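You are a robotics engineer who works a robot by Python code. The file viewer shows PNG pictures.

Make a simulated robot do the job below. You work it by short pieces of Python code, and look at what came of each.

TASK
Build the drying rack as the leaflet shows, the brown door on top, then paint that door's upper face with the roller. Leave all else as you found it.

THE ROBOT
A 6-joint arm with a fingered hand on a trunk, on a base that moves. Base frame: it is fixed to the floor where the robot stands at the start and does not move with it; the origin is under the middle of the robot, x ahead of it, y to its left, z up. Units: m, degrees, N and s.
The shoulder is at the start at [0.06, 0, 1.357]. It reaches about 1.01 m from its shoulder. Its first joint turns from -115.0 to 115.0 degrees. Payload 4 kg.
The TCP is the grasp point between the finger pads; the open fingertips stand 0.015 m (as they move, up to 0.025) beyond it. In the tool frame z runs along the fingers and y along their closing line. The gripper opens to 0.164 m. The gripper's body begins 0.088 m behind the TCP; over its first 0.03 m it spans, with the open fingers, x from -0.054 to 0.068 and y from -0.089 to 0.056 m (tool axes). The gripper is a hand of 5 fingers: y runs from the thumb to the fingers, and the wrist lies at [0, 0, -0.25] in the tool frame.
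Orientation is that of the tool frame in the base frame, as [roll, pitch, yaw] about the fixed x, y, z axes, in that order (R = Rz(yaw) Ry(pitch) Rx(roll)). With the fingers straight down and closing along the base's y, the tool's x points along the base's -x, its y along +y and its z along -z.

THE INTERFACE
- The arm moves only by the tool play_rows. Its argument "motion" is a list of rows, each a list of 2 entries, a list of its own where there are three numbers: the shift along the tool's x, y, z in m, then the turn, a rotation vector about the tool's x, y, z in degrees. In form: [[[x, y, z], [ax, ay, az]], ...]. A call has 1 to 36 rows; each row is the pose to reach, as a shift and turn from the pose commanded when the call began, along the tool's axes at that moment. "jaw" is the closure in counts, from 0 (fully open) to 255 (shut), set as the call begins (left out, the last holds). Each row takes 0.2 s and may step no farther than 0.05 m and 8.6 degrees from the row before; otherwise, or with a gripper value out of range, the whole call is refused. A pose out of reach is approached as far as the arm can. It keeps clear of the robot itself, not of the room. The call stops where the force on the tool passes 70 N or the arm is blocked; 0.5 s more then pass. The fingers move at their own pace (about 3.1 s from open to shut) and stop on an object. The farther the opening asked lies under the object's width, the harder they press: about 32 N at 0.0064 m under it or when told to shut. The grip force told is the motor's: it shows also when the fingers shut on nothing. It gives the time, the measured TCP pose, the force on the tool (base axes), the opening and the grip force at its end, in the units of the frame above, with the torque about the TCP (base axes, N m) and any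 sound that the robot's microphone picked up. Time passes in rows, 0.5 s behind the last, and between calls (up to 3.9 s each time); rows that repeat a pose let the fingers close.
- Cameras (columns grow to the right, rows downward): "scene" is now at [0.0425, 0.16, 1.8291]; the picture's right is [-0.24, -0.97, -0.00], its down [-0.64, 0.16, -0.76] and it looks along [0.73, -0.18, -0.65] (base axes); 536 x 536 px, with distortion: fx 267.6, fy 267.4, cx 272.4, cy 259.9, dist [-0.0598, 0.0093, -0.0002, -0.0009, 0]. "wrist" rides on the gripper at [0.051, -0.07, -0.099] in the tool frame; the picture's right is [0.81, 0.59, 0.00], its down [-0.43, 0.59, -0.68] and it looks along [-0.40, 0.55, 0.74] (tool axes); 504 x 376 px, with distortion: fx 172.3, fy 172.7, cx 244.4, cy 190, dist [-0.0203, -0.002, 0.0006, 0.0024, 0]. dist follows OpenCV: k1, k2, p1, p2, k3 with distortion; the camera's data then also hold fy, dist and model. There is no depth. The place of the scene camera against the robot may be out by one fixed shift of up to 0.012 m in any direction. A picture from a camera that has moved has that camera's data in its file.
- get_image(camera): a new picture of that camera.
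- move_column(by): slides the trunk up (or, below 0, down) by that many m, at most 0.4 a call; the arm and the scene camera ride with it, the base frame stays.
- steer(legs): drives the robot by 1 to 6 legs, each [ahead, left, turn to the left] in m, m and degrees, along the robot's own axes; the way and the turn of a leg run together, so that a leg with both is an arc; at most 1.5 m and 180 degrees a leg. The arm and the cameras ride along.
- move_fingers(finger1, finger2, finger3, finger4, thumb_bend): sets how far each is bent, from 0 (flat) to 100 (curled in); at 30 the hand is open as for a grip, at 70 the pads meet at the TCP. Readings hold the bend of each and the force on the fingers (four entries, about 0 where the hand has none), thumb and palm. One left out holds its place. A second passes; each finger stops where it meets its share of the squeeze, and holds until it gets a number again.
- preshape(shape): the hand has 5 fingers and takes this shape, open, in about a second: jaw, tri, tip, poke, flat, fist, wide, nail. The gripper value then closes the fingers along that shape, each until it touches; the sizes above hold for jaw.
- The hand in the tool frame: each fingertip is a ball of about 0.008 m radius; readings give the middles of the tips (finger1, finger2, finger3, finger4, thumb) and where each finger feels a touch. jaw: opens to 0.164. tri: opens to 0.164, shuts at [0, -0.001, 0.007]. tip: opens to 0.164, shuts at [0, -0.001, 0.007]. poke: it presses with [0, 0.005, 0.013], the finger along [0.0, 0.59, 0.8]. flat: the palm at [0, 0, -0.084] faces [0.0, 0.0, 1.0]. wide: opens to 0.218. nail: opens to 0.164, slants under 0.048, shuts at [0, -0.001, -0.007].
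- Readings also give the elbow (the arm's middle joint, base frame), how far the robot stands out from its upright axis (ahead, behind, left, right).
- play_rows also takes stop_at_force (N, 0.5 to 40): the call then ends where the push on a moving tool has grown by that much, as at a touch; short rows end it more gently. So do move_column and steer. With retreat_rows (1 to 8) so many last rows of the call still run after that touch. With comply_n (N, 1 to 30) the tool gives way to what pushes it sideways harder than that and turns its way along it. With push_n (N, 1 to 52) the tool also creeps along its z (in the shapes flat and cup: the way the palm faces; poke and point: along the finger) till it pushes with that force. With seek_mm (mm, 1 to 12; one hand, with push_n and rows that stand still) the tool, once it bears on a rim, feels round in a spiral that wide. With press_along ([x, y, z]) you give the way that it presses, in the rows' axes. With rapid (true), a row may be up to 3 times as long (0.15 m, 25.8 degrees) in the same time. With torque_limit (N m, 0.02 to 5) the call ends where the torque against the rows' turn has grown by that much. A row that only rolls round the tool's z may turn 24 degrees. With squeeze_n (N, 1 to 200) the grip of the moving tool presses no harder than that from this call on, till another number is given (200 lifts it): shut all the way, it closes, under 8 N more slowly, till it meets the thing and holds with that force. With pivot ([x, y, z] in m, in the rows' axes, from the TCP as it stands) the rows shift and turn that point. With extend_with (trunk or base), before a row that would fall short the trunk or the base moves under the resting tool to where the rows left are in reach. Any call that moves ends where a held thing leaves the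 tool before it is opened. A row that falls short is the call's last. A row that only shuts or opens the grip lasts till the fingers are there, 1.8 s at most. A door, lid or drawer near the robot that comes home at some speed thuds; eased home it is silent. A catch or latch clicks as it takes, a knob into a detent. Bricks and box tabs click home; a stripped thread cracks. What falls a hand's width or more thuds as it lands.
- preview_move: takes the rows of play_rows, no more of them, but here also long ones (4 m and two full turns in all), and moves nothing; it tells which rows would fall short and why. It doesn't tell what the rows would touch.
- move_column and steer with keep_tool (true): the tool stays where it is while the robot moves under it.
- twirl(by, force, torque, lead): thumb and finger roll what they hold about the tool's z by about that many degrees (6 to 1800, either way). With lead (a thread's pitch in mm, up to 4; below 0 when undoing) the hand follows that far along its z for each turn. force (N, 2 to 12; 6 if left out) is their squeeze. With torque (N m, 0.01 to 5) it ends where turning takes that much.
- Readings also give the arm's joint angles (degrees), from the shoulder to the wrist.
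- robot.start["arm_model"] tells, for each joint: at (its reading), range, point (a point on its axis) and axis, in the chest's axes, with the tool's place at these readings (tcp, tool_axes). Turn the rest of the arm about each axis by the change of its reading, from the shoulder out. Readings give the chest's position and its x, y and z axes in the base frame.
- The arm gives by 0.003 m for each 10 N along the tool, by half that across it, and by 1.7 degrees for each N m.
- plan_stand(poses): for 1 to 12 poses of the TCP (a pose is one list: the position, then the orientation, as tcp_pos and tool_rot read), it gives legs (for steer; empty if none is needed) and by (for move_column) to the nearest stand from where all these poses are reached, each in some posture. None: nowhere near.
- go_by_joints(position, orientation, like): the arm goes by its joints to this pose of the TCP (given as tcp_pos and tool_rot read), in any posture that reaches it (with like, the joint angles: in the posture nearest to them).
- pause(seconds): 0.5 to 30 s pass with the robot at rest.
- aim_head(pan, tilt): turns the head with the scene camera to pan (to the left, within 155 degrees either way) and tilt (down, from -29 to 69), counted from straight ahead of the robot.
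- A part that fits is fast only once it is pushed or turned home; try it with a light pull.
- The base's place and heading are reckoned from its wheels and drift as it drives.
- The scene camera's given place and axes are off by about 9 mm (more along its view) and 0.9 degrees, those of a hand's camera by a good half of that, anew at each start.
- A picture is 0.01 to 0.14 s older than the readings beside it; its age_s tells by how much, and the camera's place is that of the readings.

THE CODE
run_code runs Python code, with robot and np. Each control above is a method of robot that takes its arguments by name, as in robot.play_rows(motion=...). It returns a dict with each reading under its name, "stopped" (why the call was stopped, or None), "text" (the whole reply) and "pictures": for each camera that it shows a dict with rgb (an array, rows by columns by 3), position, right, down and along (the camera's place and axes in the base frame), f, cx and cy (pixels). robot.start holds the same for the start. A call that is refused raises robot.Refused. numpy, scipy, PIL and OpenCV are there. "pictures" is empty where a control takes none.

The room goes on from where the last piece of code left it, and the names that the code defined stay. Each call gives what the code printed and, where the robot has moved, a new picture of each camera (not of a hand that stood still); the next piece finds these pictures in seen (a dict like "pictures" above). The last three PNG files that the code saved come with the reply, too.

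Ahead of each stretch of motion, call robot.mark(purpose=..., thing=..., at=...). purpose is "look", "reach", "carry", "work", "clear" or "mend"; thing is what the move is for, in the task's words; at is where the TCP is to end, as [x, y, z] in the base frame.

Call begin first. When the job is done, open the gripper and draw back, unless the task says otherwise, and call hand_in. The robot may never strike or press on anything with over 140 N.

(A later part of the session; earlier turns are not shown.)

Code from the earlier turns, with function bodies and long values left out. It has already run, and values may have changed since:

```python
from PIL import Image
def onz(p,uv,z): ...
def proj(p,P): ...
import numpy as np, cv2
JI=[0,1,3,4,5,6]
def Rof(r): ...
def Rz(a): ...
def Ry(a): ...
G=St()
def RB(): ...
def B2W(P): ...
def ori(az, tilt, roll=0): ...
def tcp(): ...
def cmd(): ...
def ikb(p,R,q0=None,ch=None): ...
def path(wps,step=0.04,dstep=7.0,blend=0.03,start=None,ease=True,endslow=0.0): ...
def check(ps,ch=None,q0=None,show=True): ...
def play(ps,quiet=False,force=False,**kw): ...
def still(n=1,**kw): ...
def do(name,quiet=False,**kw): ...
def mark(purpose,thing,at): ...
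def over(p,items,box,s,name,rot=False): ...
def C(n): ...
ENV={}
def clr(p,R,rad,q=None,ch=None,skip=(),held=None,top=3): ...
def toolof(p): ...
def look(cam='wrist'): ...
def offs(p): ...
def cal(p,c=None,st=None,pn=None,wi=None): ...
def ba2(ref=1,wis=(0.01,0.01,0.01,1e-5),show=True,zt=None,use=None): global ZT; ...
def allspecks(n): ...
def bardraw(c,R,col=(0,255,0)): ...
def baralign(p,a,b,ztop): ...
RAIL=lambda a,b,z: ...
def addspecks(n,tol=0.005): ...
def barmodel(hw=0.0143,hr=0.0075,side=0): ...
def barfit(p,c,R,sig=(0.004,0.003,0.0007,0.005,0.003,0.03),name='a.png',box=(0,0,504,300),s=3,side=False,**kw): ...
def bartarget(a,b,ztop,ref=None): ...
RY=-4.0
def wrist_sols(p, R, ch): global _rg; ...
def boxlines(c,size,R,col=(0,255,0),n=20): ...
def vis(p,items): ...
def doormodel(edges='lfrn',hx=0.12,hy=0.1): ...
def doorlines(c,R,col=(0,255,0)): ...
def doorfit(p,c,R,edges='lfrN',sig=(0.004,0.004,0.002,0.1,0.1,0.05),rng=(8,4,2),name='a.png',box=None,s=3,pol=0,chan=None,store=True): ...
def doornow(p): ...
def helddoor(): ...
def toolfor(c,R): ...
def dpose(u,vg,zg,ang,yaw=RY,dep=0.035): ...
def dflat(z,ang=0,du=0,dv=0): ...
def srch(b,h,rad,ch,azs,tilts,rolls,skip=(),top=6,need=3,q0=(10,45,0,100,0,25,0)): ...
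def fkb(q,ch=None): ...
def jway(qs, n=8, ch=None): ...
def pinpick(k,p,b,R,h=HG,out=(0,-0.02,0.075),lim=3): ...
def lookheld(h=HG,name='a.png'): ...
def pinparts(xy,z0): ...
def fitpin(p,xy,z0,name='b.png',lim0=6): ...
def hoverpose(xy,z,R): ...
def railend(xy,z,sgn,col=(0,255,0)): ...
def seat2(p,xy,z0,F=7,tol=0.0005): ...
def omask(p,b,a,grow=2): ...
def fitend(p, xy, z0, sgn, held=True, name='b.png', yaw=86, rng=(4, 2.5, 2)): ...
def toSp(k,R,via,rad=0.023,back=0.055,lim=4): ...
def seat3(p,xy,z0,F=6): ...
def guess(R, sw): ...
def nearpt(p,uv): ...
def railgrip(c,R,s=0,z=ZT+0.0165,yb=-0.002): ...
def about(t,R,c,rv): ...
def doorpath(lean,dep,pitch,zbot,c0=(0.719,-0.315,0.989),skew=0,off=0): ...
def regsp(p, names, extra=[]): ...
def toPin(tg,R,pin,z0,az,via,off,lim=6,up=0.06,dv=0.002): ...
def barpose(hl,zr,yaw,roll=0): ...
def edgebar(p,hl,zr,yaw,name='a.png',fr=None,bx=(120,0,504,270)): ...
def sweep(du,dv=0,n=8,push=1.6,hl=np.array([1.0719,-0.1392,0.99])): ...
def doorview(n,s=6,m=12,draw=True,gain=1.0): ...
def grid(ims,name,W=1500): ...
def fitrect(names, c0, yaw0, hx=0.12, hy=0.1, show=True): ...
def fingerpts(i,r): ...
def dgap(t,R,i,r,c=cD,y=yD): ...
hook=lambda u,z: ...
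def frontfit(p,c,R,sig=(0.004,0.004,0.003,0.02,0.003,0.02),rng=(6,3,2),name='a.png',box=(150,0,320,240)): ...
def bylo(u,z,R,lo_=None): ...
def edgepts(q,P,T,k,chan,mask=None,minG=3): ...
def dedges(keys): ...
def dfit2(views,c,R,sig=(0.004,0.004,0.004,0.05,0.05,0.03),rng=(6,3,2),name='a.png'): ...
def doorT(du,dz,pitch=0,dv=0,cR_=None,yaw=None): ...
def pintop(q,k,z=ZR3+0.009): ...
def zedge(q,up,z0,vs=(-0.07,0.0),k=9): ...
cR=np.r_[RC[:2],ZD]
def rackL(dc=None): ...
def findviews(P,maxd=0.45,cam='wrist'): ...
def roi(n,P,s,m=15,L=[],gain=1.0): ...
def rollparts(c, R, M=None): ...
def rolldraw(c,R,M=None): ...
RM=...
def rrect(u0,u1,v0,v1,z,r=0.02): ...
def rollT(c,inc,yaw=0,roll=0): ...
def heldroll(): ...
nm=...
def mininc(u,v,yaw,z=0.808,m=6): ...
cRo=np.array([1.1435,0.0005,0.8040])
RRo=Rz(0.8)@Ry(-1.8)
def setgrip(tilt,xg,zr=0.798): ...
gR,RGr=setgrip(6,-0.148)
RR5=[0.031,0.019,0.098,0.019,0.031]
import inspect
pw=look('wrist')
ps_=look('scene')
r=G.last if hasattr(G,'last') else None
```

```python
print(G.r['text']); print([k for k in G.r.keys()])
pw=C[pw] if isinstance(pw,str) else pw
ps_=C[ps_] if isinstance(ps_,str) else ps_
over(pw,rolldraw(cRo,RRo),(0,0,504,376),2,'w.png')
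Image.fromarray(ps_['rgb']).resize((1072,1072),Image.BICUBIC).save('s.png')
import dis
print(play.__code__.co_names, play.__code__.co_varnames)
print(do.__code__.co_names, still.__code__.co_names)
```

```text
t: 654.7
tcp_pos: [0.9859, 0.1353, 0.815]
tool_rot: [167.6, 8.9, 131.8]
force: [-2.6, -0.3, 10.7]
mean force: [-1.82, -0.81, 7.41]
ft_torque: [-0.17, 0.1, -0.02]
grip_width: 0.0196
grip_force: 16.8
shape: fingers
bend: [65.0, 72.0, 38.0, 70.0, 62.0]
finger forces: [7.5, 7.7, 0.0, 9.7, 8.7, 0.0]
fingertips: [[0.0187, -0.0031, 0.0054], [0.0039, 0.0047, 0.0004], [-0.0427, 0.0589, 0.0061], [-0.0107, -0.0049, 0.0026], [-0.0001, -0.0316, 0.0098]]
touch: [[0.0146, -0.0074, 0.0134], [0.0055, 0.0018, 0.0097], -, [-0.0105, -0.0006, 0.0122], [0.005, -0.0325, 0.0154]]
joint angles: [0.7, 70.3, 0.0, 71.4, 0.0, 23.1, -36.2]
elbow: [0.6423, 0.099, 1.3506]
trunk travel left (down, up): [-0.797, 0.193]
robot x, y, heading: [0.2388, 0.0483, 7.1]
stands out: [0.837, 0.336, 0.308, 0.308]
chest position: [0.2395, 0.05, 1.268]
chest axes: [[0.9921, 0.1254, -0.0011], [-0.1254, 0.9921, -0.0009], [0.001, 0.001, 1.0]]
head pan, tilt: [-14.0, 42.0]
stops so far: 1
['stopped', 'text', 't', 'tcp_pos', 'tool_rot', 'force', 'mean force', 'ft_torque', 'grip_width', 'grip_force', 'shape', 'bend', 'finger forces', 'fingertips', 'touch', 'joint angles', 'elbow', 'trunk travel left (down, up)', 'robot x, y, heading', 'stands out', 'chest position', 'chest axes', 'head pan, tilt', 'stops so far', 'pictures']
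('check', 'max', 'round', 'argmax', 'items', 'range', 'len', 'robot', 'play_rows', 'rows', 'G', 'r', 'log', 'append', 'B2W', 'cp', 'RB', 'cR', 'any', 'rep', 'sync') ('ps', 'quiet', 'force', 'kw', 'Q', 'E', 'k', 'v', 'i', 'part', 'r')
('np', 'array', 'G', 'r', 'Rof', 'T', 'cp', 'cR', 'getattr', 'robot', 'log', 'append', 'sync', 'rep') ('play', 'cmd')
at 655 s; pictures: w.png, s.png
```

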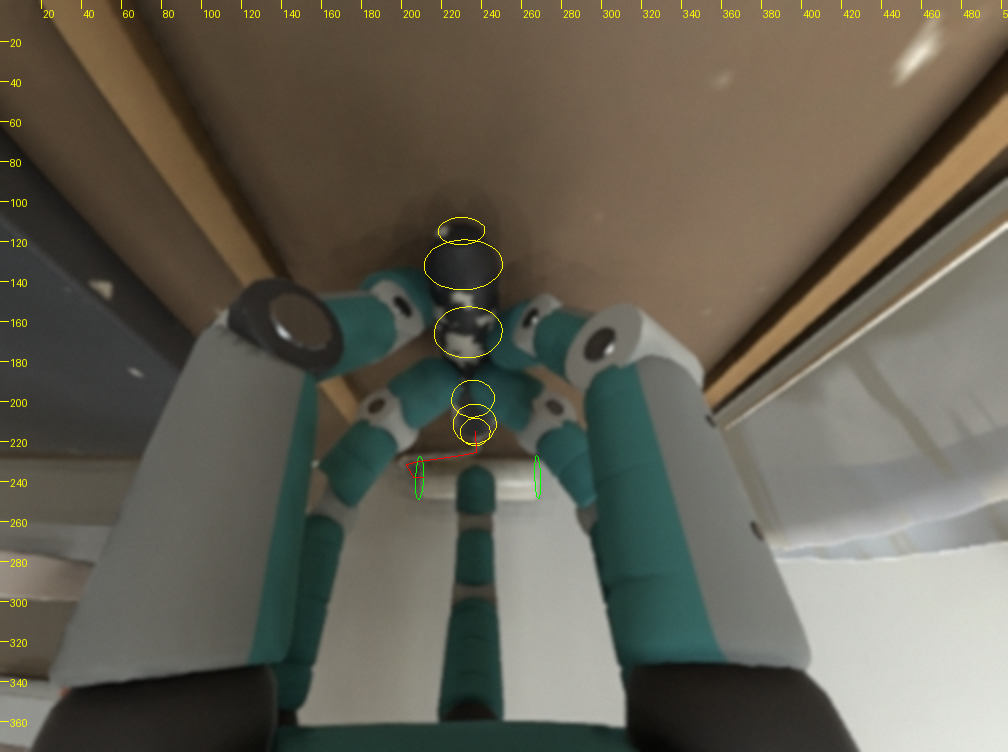

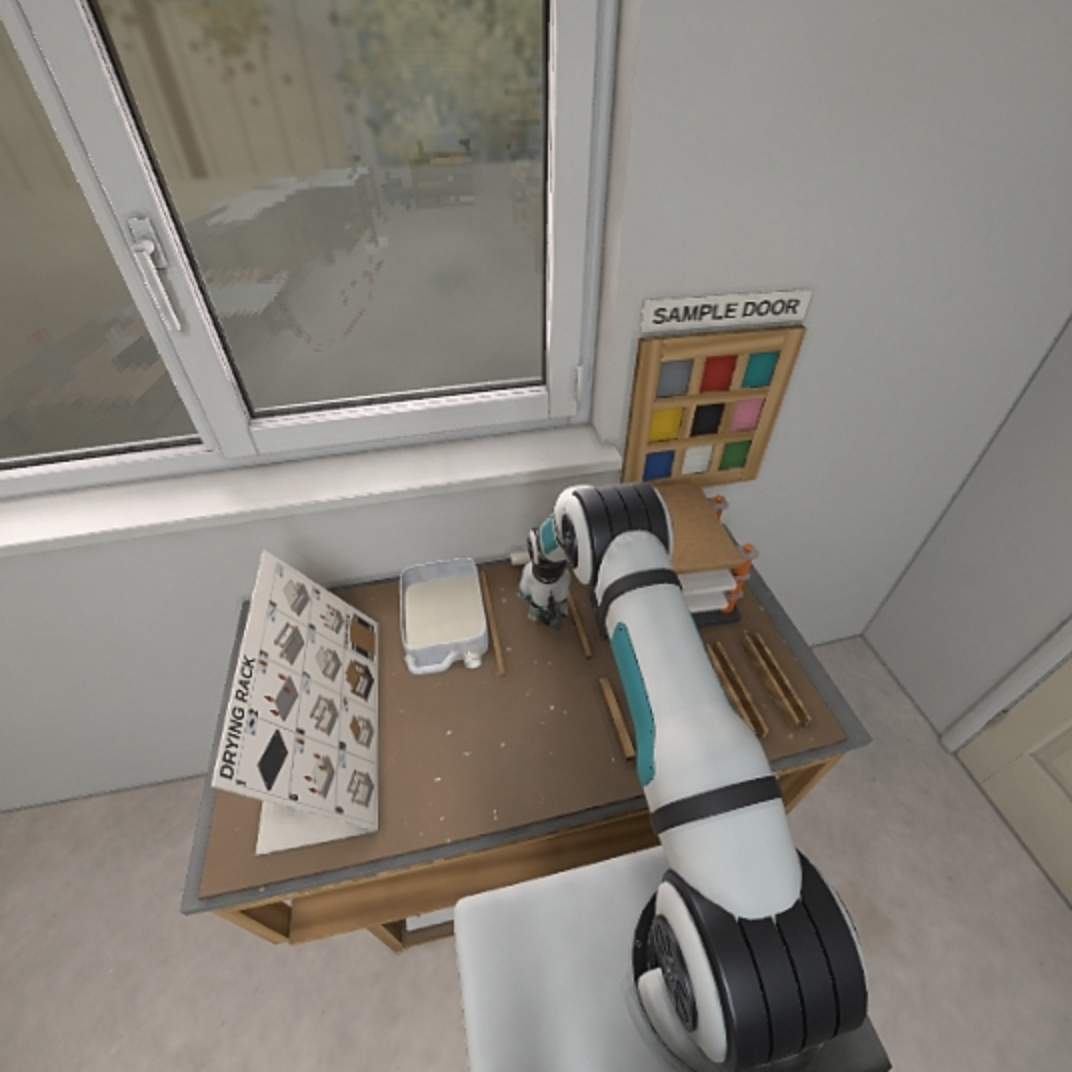

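```python
gR,RGr=setgrip(6,-0.148)
mark('mend','roller',gR)
p,R=cmd()
play([(p+[0,0,0.007],R)],squeeze_n=60)
r=do('move_fingers',finger1=52,thumb_bend=52,finger2=58,finger4=58,finger3=18)
def tipsW():
    t,Rm=toolof_now()
    return t+np.array(G.r['fingertips'])@Rm.T
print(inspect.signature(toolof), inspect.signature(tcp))
print(G.r['fingertips'],G.r['bend'],G.r['finger forces'])
print(tcp(),cmd()[0])
```

```text
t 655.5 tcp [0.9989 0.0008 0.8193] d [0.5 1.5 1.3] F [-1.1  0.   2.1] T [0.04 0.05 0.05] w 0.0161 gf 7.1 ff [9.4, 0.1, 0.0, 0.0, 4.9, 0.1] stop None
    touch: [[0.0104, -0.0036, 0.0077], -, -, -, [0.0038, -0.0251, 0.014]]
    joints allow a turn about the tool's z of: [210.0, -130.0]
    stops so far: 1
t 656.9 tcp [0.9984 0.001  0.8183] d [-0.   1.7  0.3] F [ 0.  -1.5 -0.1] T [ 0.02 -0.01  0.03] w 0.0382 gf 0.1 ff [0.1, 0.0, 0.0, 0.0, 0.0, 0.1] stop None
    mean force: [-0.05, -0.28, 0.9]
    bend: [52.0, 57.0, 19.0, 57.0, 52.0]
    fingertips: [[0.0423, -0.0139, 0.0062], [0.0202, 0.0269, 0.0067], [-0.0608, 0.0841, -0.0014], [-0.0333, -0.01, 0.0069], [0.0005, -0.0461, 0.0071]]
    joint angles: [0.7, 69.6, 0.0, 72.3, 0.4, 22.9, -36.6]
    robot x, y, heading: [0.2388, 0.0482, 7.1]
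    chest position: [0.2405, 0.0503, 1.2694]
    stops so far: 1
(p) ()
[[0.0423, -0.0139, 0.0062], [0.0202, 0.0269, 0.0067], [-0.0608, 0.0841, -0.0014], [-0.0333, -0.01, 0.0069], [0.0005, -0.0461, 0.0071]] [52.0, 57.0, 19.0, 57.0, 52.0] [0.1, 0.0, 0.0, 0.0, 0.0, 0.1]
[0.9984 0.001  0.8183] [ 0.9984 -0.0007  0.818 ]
at 657 s; pictures: scene, wrist
```

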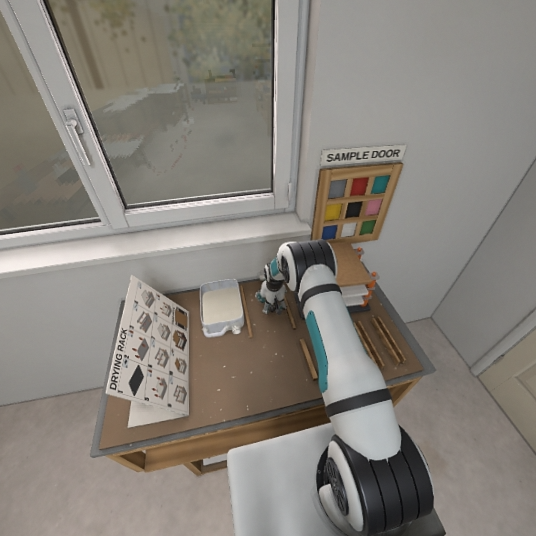

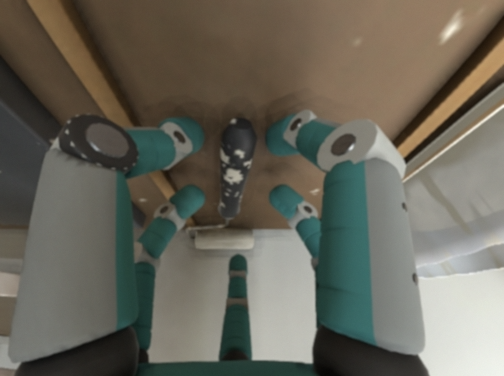

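```python
nm=look('wrist'); pw=C[nm]; print(nm)
over(pw,rolldraw(cRo,RRo),(160,90,320,270),6,'w.png')
over(pw,[],(160,90,320,270),6,'w2.png')
print(RM)
```

```text
Traceback (most recent call last):
  File "code282", line 1, in <module>
    nm=look('wrist'); pw=C[nm]; print(nm)
                         ~^^^^
TypeError: 'function' object is not subscriptable
at 657 s; pictures: none, as the robot has not moved
```

```python
pw=nm; print(G.last)
over(pw,rolldraw(cRo,RRo),(160,90,320,270),6,'w.png')
over(pw,[],(160,90,320,270),6,'w2.png')
print(RM)
```

```text
W231
{'sr': 0.015, 'sl': 0.085, 'prof': [(-0.193, 0.006), (-0.183, 0.011), (-0.155, 0.0118), (-0.11, 0.0098), (-0.085, 0.0112), (-0.075, 0.008)], 'wire': [(-0.075, 0, 0), (-0.046, 0, 0), (-0.027, -0.047, 0), (0, -0.047, 0), (0, -0.04, 0)]}
at 657 s; pictures: w.png, w2.png
```

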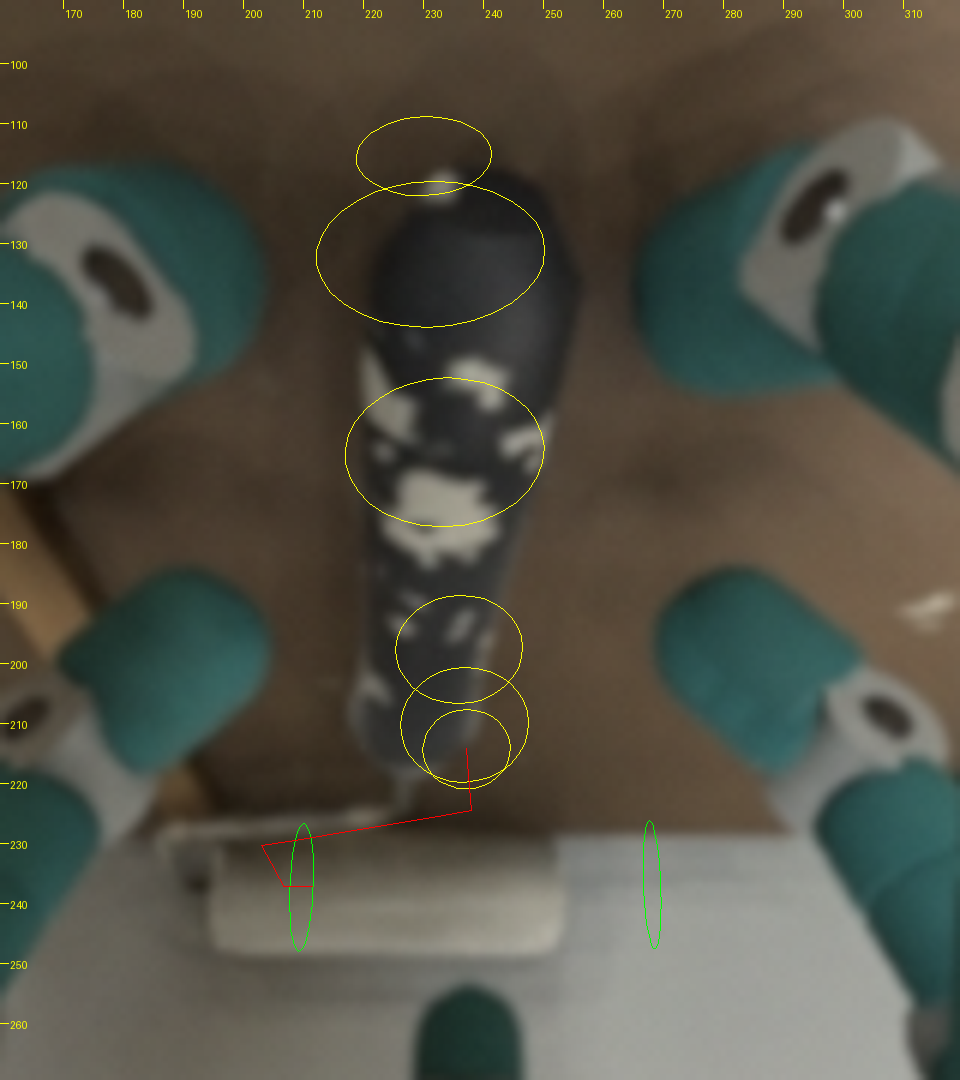

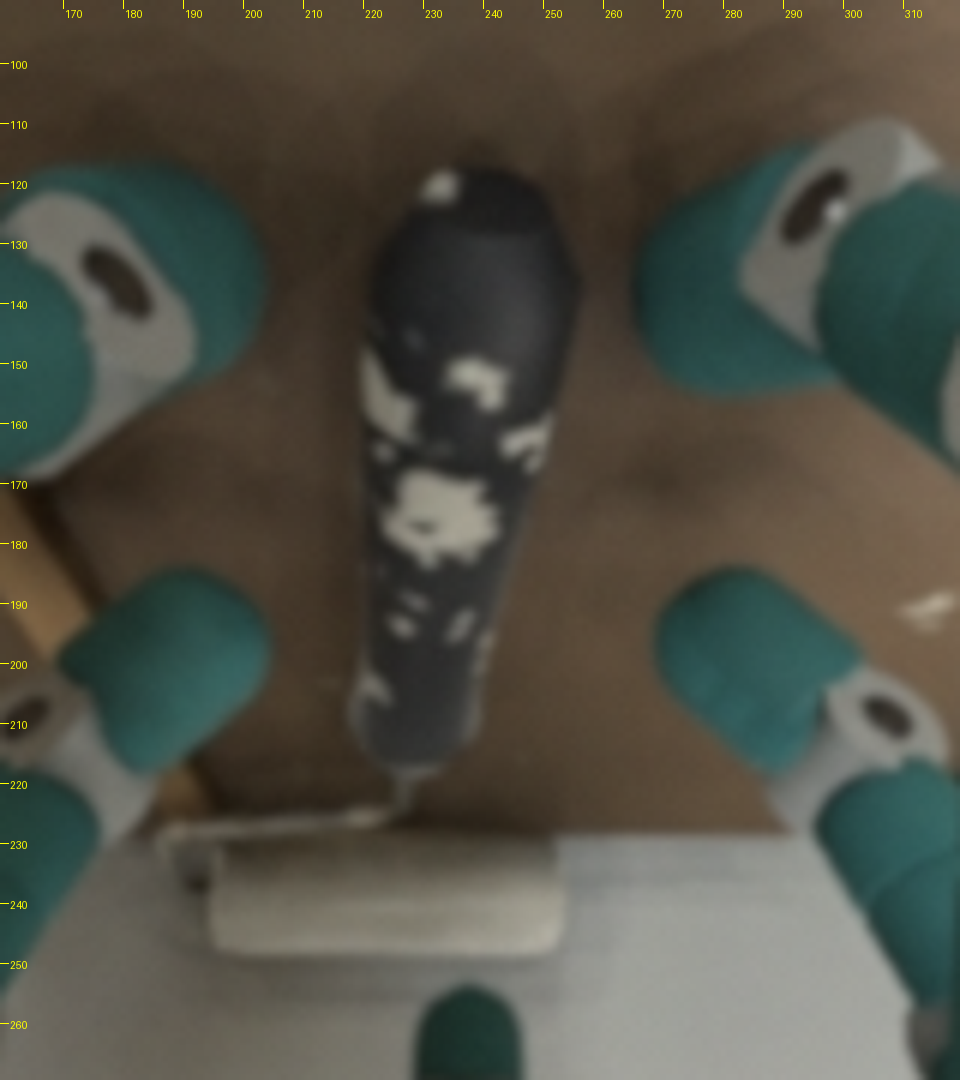

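```python
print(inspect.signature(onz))
for px,z in [((194.5,238.5),0.804),((253.3,238),0.804),((238.7,138),0.7995),((235,165),0.80),((231,190),0.80),((228.7,210),0.80),((226.5,223),0.802)]:
    print(px,onz(pw,px,z))
from scipy.optimize import least_squares
def f(x):
    c=np.array([x[0],x[1],0.804]); R=Rz(x[2])@Ry(-1.8)
    P=np.array([[0,-0.0425,0],[0,0.0425,0],[-0.183,0,0],[-0.085,0,0],[-0.155,0,0]])
    uv=proj(pw,c+P@R.T)
    return np.r_[uv[0]-[194.5,238.5],uv[1]-[253.3,238],(uv[2]-[238.7,138])*[1,.5],(uv[3]-[228.7,210])*[1,.5],(uv[4][0]-235)]
s=least_squares(f,[1.14,-0.02,-7]); print(s.x,s.fun.round(1))
cRo0,RRo0=cRo.copy(),RRo.copy()
cRo1=np.array([s.x[0],s.x[1],0.804]); RRo1=Rz(s.x[2])@Ry(-1.8)
over(pw,rolldraw(cRo1,RRo1),(160,90,320,270),6,'w.png')
```

```text
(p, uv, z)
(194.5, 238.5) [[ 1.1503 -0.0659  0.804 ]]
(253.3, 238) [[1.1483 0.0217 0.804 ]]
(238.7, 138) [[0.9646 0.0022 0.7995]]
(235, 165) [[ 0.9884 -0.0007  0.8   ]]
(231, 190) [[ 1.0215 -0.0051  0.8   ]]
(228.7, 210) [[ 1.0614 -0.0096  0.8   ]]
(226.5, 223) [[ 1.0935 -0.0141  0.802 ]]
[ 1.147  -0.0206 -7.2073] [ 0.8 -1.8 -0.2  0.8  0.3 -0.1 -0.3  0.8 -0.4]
at 657 s; pictures: w.png
```

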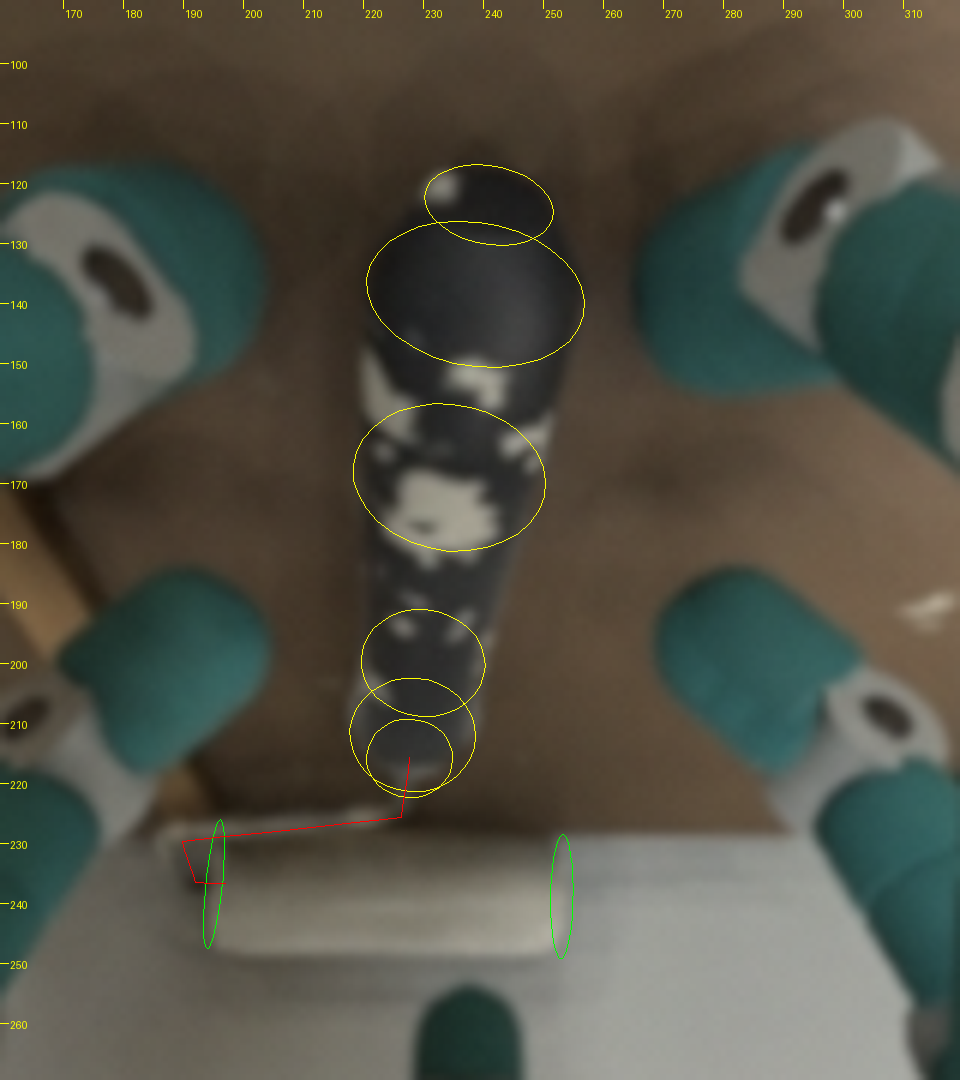

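```python
cRo,RRo=cRo1,RRo1
def setgrip(tilt,xg,zr=0.798,yaw=-7.2):
    R=ori(yaw,tilt,36); hx=cRo+RRo@[xg,0,0]; g=np.array([hx[0],hx[1],zr+0.0248*np.sin(np.radians(tilt))])-R[:,2]*0.007
    G.rc=R.T@(cRo-g); G.rR=R.T@RRo; return g,R
gR,RGr=setgrip(6,-0.148,0.7985)
print(gR, offs(pw))
def Rnow():
    return RB.T@np.eye(3) if False else None
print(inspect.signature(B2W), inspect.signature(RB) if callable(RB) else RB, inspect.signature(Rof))
t,Rm=toolof(pw); print(t,Rm, tcp())
```

```text
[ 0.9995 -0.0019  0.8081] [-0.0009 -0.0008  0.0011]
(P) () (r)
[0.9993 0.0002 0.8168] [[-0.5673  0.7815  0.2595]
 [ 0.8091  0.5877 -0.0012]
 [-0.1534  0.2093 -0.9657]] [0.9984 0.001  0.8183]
at 657 s; pictures: none, as the robot has not moved
```

```python
tg=gR+offs(pw)
p,R=cmd()
mark('mend','roller',gR)
ps=path([(tg+[0,0,0.003],RGr),(tg,RGr)],step=0.004,dstep=4,blend=0.002)
print(len(ps)); check(ps)
r=play(ps,stop_at_force=4)
pw=look('wrist'); t,Rm=toolof(pw)
print(t, gR, (t+np.array(G.r['fingertips'])@Rm.T).round(4))
over(pw,rolldraw(cRo,RRo),(160,70,320,270),5,'w.png')
```

```text
6
n 6 maxerr 0.0 qmin [  1.  70.   0.  59.  -1.  25. -36.] qmax [  1.  76.   0.  71.   0.  39. -28.] end [  1.  76.   0.  59.  -1.  39. -28.] dq 5
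t 658.4 tcp [ 0.9984 -0.0005  0.8083] d [-0.3  2.3 -0.9] F [0.4 0.3 0.6] T [-0.01  0.01  0.  ] w 0.0382 gf 0.0 ff [0.2, 0.0, 0.0, 0.1, 0.0, 0.0] stop None
    joints allow a turn about the tool's z of: [200.0, -140.0]
    stops so far: 1
[ 0.9999 -0.0025  0.8096] [ 0.9995 -0.0019  0.8081] [[ 0.9678  0.0283  0.7984]
 [ 1.0144  0.0281  0.8039]
 [ 1.1034 -0.0157  0.8224]
 [ 1.0078 -0.0366  0.804 ]
 [ 0.9613 -0.0241  0.799 ]]
at 658 s; pictures: scene, wrist, w.png
```

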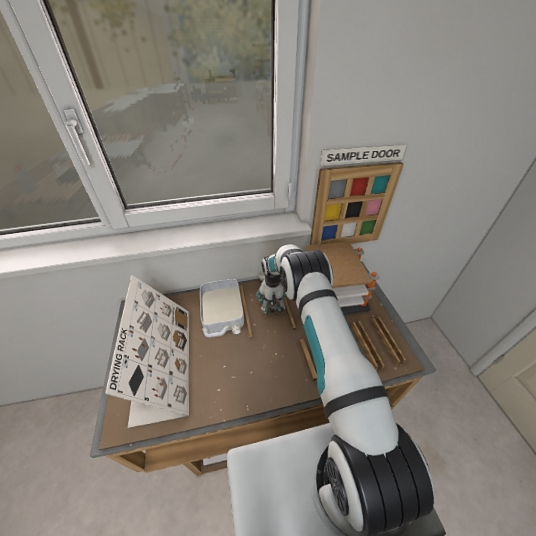

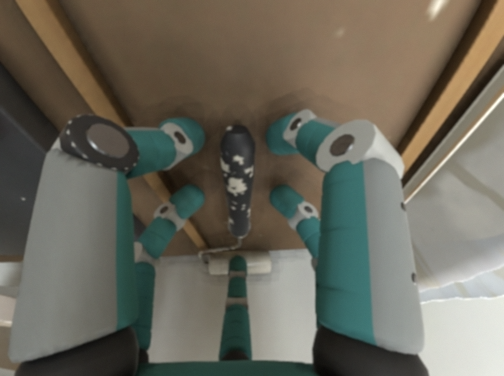

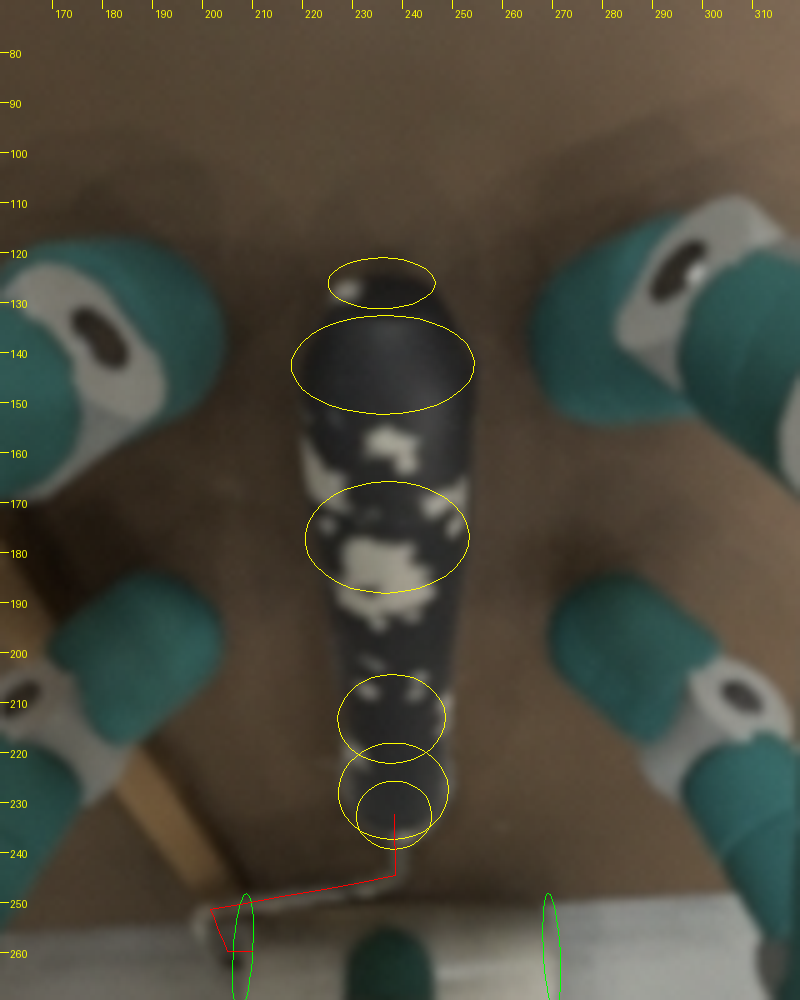

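```python
p,R=cmd()
mark('reach','roller',gR)
r=play([(p-[0,0,0.0015],R)])
r=do('move_fingers',finger1=80,thumb_bend=80,finger2=80,finger4=80)
pw=look('wrist'); t,Rm=toolof(pw)
print(t, gR, (t+np.array(G.r['fingertips'])@Rm.T).round(4))
print(G.r['touch'])
over(pw,rolldraw(cRo,RRo),(160,80,320,290),5,'w.png')
```

```text
t 658.9 tcp [ 0.9991 -0.0024  0.8085] d [0.5 0.4 0.8] F [-1.  -0.9  2.9] T [0.04 0.11 0.02] w 0.038 gf 1.0 ff [1.8, 0.1, 0.0, 0.0, 0.6, 0.1] stop None
    touch: [[0.0406, -0.0196, 0.0162], -, -, -, [0.0046, -0.0483, 0.0153]]
    joints allow a turn about the tool's z of: [200.0, -140.0]
    stops so far: 1
t 660.2 tcp [ 1.0004 -0.0007  0.8106] d [1.8 2.1 2.9] F [0.9 2.1 8.8] T [ 0.03 -0.04  0.03] w 0.0255 gf 10.1 ff [0.0, 10.7, 0.0, 9.1, 0.0, 0.1] stop None
    mean force: [-1.15, 0.56, 5.51]
    bend: [55.0, 68.0, 18.0, 69.0, 61.0]
    fingertips: [[0.0363, -0.012, 0.0084], [0.0098, 0.0107, 0.0037], [-0.0619, 0.085, -0.0018], [-0.0118, -0.0064, 0.0042], [-0.0003, -0.0311, 0.0091]]
    touch: [-, [0.0055, 0.0091, 0.0103], -, [-0.0106, -0.0006, 0.0111], -]
    joint angles: [0.6, 75.5, 0.0, 59.6, -1.1, 38.7, -28.0]
    robot x, y, heading: [0.2388, 0.0483, 7.1]
    chest position: [0.2398, 0.0504, 1.2694]
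    stops so far: 1
[ 1.0005 -0.0024  0.8104] [ 0.9995 -0.0019  0.8081] [[ 0.9735  0.0235  0.7986]
 [ 1.0055  0.0113  0.807 ]
 [ 1.104  -0.0155  0.8236]
 [ 1.001  -0.0159  0.8064]
 [ 0.9745 -0.0178  0.7986]]
[None, [0.0055, 0.0091, 0.0103], None, [-0.0106, -0.0006, 0.0111], None]
at 660 s; pictures: scene, wrist, w.png
```

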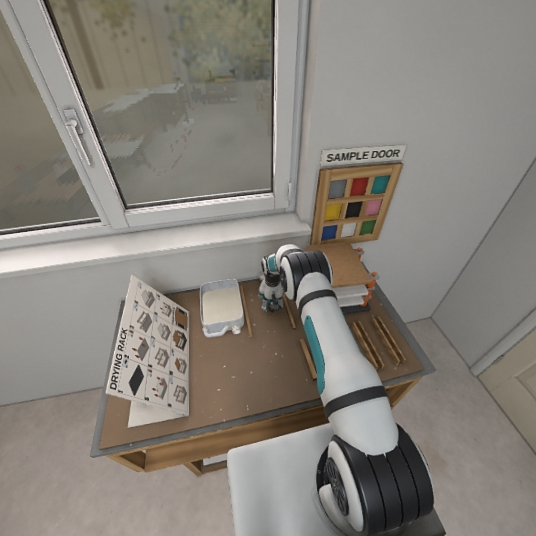

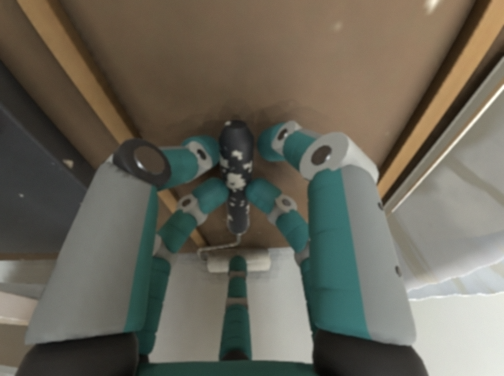

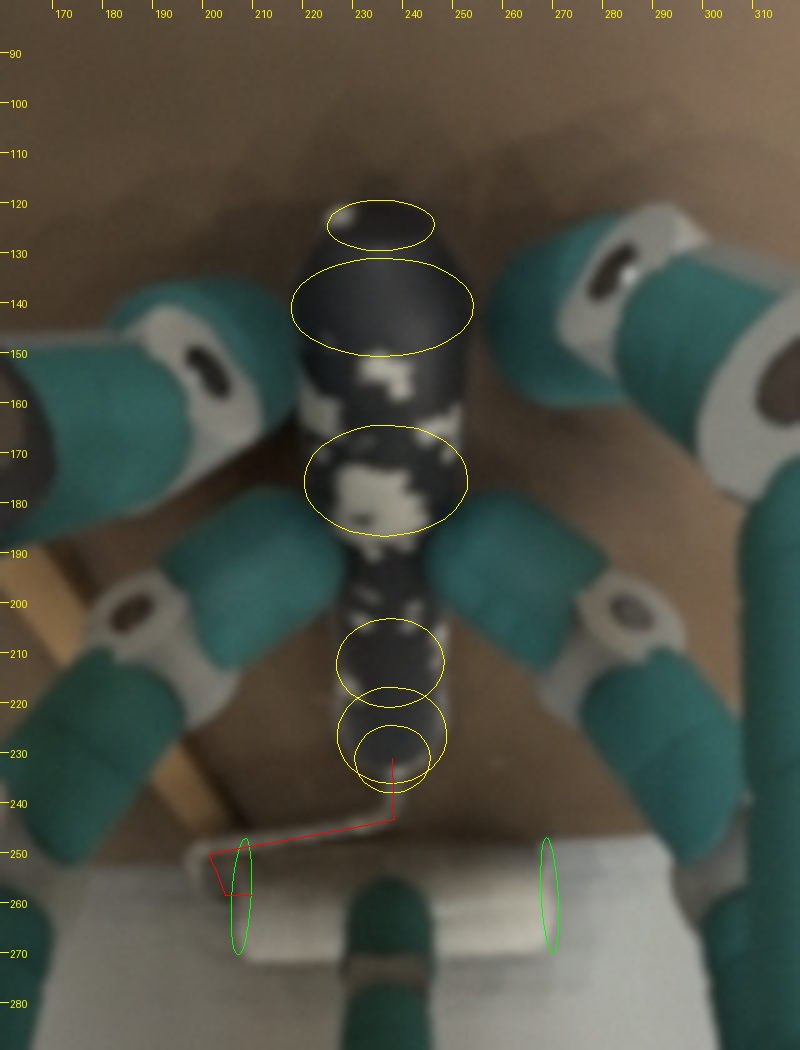

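```python
r=robot.get_image(camera='wrist')
print(r['text'])
```

```text
taken
at 660 s; pictures: none, as the robot has not moved
```

```python
pw=look('wrist'); t,Rm=toolof(pw)
tips=t+np.array(G.r['fingertips'])@Rm.T
def ballout(p,c,r):
    d=c-p['position']; d/=np.linalg.norm(d); a=np.cross(d,[0,0,1.]); a/=np.linalg.norm(a); b=np.cross(d,a)
    th=np.linspace(0,2*np.pi,25)[:,None]; return c+r*(np.cos(th)*a+np.sin(th)*b)
over(pw,[(ballout(pw,c,0.008),(255,0,0)) for c in tips],(150,90,330,280),6,'w.png')
print(len(G.log)); 
for e in G.log[-8:]:
    print(type(e), (e.get('t'),e.get('bend'),e.get('finger forces'),e.get('fingertips')) if isinstance(e,dict) else str(e)[:300])
```

```text
286
<class 'str'> t: 651.9
tcp_pos: [0.9748, 0.1357, 0.857]
tool_rot: [167.6, 8.7, 131.7]
force: [-0.8, 0.8, 0.9]
mean force: [0.14, 0.14, 0.0]
ft_torque: [0.01, 0.0, 0.01]
grip_width: 0.035
grip_force: 0.1
shape: fingers
bend: [53.0, 56.0, 41.0, 56.0, 53.0]
finger forces: [0.0, 0.0, 0.1, 0.0, 0.1, 0.1]
fingertips: [
<class 'str'> t: 653.4
tcp_pos: [0.9847, 0.1365, 0.8142]
tool_rot: [168.1, 8.7, 131.7]
force: [-0.8, 0.3, 5.5]
ft_torque: [-0.13, 0.2, -0.05]
grip_width: 0.0349
grip_force: 3.2
shape: fingers
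bend: [53.0, 56.0, 38.0, 56.0, 53.0]
finger forces: [0.3, 0.1, 0.1, 0.0, 5.5, 0.0]
fingertips: [[0.041, -0.0129, 0.006], [
<class 'str'> t: 654.7
tcp_pos: [0.9859, 0.1353, 0.815]
tool_rot: [167.6, 8.9, 131.8]
force: [-2.6, -0.3, 10.7]
mean force: [-1.82, -0.81, 7.41]
ft_torque: [-0.17, 0.1, -0.02]
grip_width: 0.0196
grip_force: 16.8
shape: fingers
bend: [65.0, 72.0, 38.0, 70.0, 62.0]
finger forces: [7.5, 7.7, 0.0, 9.7, 8.7, 0.0]
fing
<class 'str'> t: 655.5
tcp_pos: [0.9842, 0.1358, 0.8193]
tool_rot: [167.7, 8.8, 131.9]
force: [-1.1, -0.1, 2.1]
ft_torque: [0.03, 0.05, 0.05]
grip_width: 0.0161
grip_force: 7.1
shape: fingers
bend: [69.0, 75.0, 38.0, 72.0, 65.0]
finger forces: [9.4, 0.1, 0.0, 0.0, 4.9, 0.1]
fingertips: [[0.0134, -0.003, 0.0024], 
<class 'str'> t: 656.9
tcp_pos: [0.9837, 0.1359, 0.8183]
tool_rot: [167.7, 8.8, 131.8]
force: [0.2, -1.5, -0.1]
mean force: [-0.05, -0.28, 0.9]
ft_torque: [0.02, -0.01, 0.03]
grip_width: 0.0382
grip_force: 0.1
shape: fingers
bend: [52.0, 57.0, 19.0, 57.0, 52.0]
finger forces: [0.1, 0.0, 0.0, 0.0, 0.0, 0.1]
finger
<class 'str'> t: 658.4
tcp_pos: [0.9838, 0.1344, 0.8083]
tool_rot: [175.2, 3.6, 125.3]
force: [0.4, 0.3, 0.6]
ft_torque: [-0.01, 0.01, 0.0]
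grip_width: 0.0382
grip_force: 0.0
shape: fingers
bend: [52.0, 57.0, 18.0, 57.0, 52.0]
finger forces: [0.2, 0.0, 0.0, 0.1, 0.0, 0.0]
fingertips: [[0.043, -0.0141, 0.0073], [0
<class 'str'> t: 658.9
tcp_pos: [0.9848, 0.1326, 0.8085]
tool_rot: [175.2, 3.5, 125.3]
force: [-0.9, -1.0, 2.9]
ft_torque: [0.03, 0.11, 0.02]
grip_width: 0.038
grip_force: 1.0
shape: fingers
bend: [52.0, 57.0, 18.0, 57.0, 52.0]
finger forces: [1.8, 0.1, 0.0, 0.0, 0.6, 0.1]
fingertips: [[0.043, -0.0141, 0.0073], [
<class 'str'> t: 660.2
tcp_pos: [0.9859, 0.1345, 0.8106]
tool_rot: [175.0, 3.6, 125.4]
force: [0.6, 2.2, 8.8]
mean force: [-1.15, 0.56, 5.51]
ft_torque: [0.03, -0.04, 0.03]
grip_width: 0.0255
grip_force: 10.1
shape: fingers
bend: [55.0, 68.0, 18.0, 69.0, 61.0]
finger forces: [0.0, 10.7, 0.0, 9.1, 0.0, 0.1]
finger
at 660 s; pictures: w.png
```

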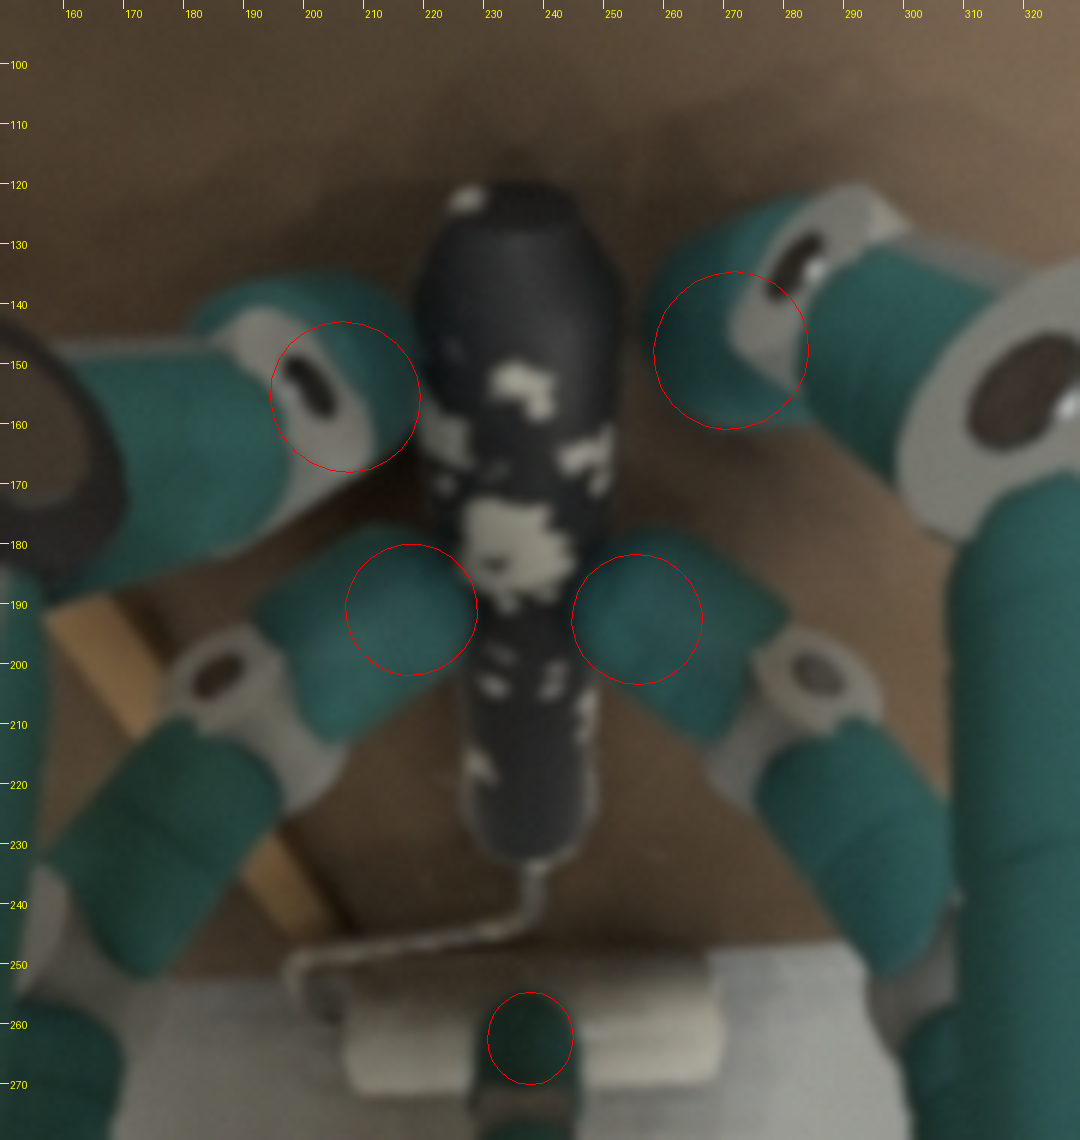

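```python
print(G.n,G.last)
ims=[]
for k in range(220,236):
    for pre in 'W':
        try: p=C(pre+str(k))
        except Exception as e: continue
        print(pre+str(k),p['position'].round(3),np.array(p['along']).round(2))
import re
shp={}
for e in G.log:
    m=re.search(r'shape: (\w+)',e); f_=re.search(r'fingertips: (.*)',e); b=re.search(r'bend: (.*)',e); ff=re.search(r'finger forces: (.*)',e)
    if m: shp.setdefault(m.group(1),[]).append((b.group(1) if b else None,f_.group(1) if f_ else None,ff.group(1) if ff else None))
for k,v in shp.items(): print(k,len(v),v[len(v)//2])
print({k:ENV[k] for k in ENV if 'str' in k.lower()} if isinstance(ENV,dict) else type(ENV))
```

```text
234 W234
W221 [ 0.723 -0.325  0.994] [0.78 0.6  0.16]
W223 [ 0.759 -0.329  0.995] [0.78 0.6  0.16]
W226 [0.864 0.017 1.323] [ 0.84  0.04 -0.54]
W227 [0.884 0.005 0.919] [ 0.84  0.02 -0.53]
W228 [0.897 0.004 0.877] [ 0.85  0.02 -0.53]
W229 [0.897 0.004 0.877] [ 0.85  0.02 -0.53]
W231 [0.895 0.004 0.88 ] [ 0.85  0.02 -0.53]
W232 [0.908 0.013 0.888] [ 0.75 -0.08 -0.66]
W233 [0.908 0.013 0.889] [ 0.75 -0.07 -0.66]
W234 [0.908 0.013 0.889] [ 0.75 -0.07 -0.66]
jaw 177 ('[63.0, 63.0, 62.0, 63.0, 63.0]', '[[0.0217, -0.0077, 0.0063], [0.0142, 0.0193, 0.0052], [-0.0137, 0.019, 0.0058], [-0.0222, -0.0071, 0.0061], [0.0003, -0.0224, 0.0069]]', '[0.0, 0.0, 0.0, 0.1, 0.1, 0.1]')
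tri 89 ('[0.0, 59.0, 59.0, 0.0, 59.0]', '[[0.1131, -0.0367, -0.0107], [0.0189, 0.0252, 0.0064], [-0.0189, 0.0258, 0.0053], [-0.1128, -0.0365, -0.0114], [-0.0005, -0.0323, 0.0071]]', '[0.0, 0.0, 0.1, 0.0, 0.1, 0.1]')
fingers 20 ('[0.0, 8.0, 0.0, 0.0, 0.0]', '[[0.1174, -0.0378, -0.0147], [0.0671, 0.0936, -0.0102], [-0.0684, 0.0948, -0.0104], [-0.1143, -0.0369, -0.0118], [0.0002, -0.1189, -0.0134]]', '[0.0, 0.1, 0.0, 0.1, 0.0, 0.0]')
{'stripL': ('b', array([0.9955, 0.108 , 0.7945]), array([0.1395, 0.007 , 0.0025]), array([[1., 0., 0.],
       [0., 1., 0.],
       [0., 0., 1.]])), 'stripR': ('b', array([ 0.996 , -0.065 ,  0.7945]), array([0.139 , 0.007 , 0.0025]), array([[1., 0., 0.],
       [0., 1., 0.],
       [0., 0., 1.]]))}
at 660 s; pictures: none, as the robot has not moved
```

```python
def cropc(p,P,w,h,s,items=[]):
    uv=proj(p,np.array([P]))[0]; x,y=int(uv[0]),int(uv[1]); return over(p,items,(x-w,y-h,x+w,y+h),s,None)
a=cropc(C('W227'),[0.995,0,0.805],35,55,9); b=cropc(C('W228'),[0.995,0,0.805],35,55,9)
im=Image.new('RGB',(a.width*2,a.height)); im.paste(a,(0,0)); im.paste(b,(a.width,0)); im.save('a.png')
a=cropc(C('W231'),[0.995,0,0.805],35,55,9); b=cropc(C('W232'),[0.995,0,0.805],35,55,9)
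im=Image.new('RGB',(a.width*2,a.height)); im.paste(a,(0,0)); im.paste(b,(a.width,0)); im.save('b.png')
```

```text
at 660 s; pictures: a.png, b.png
```

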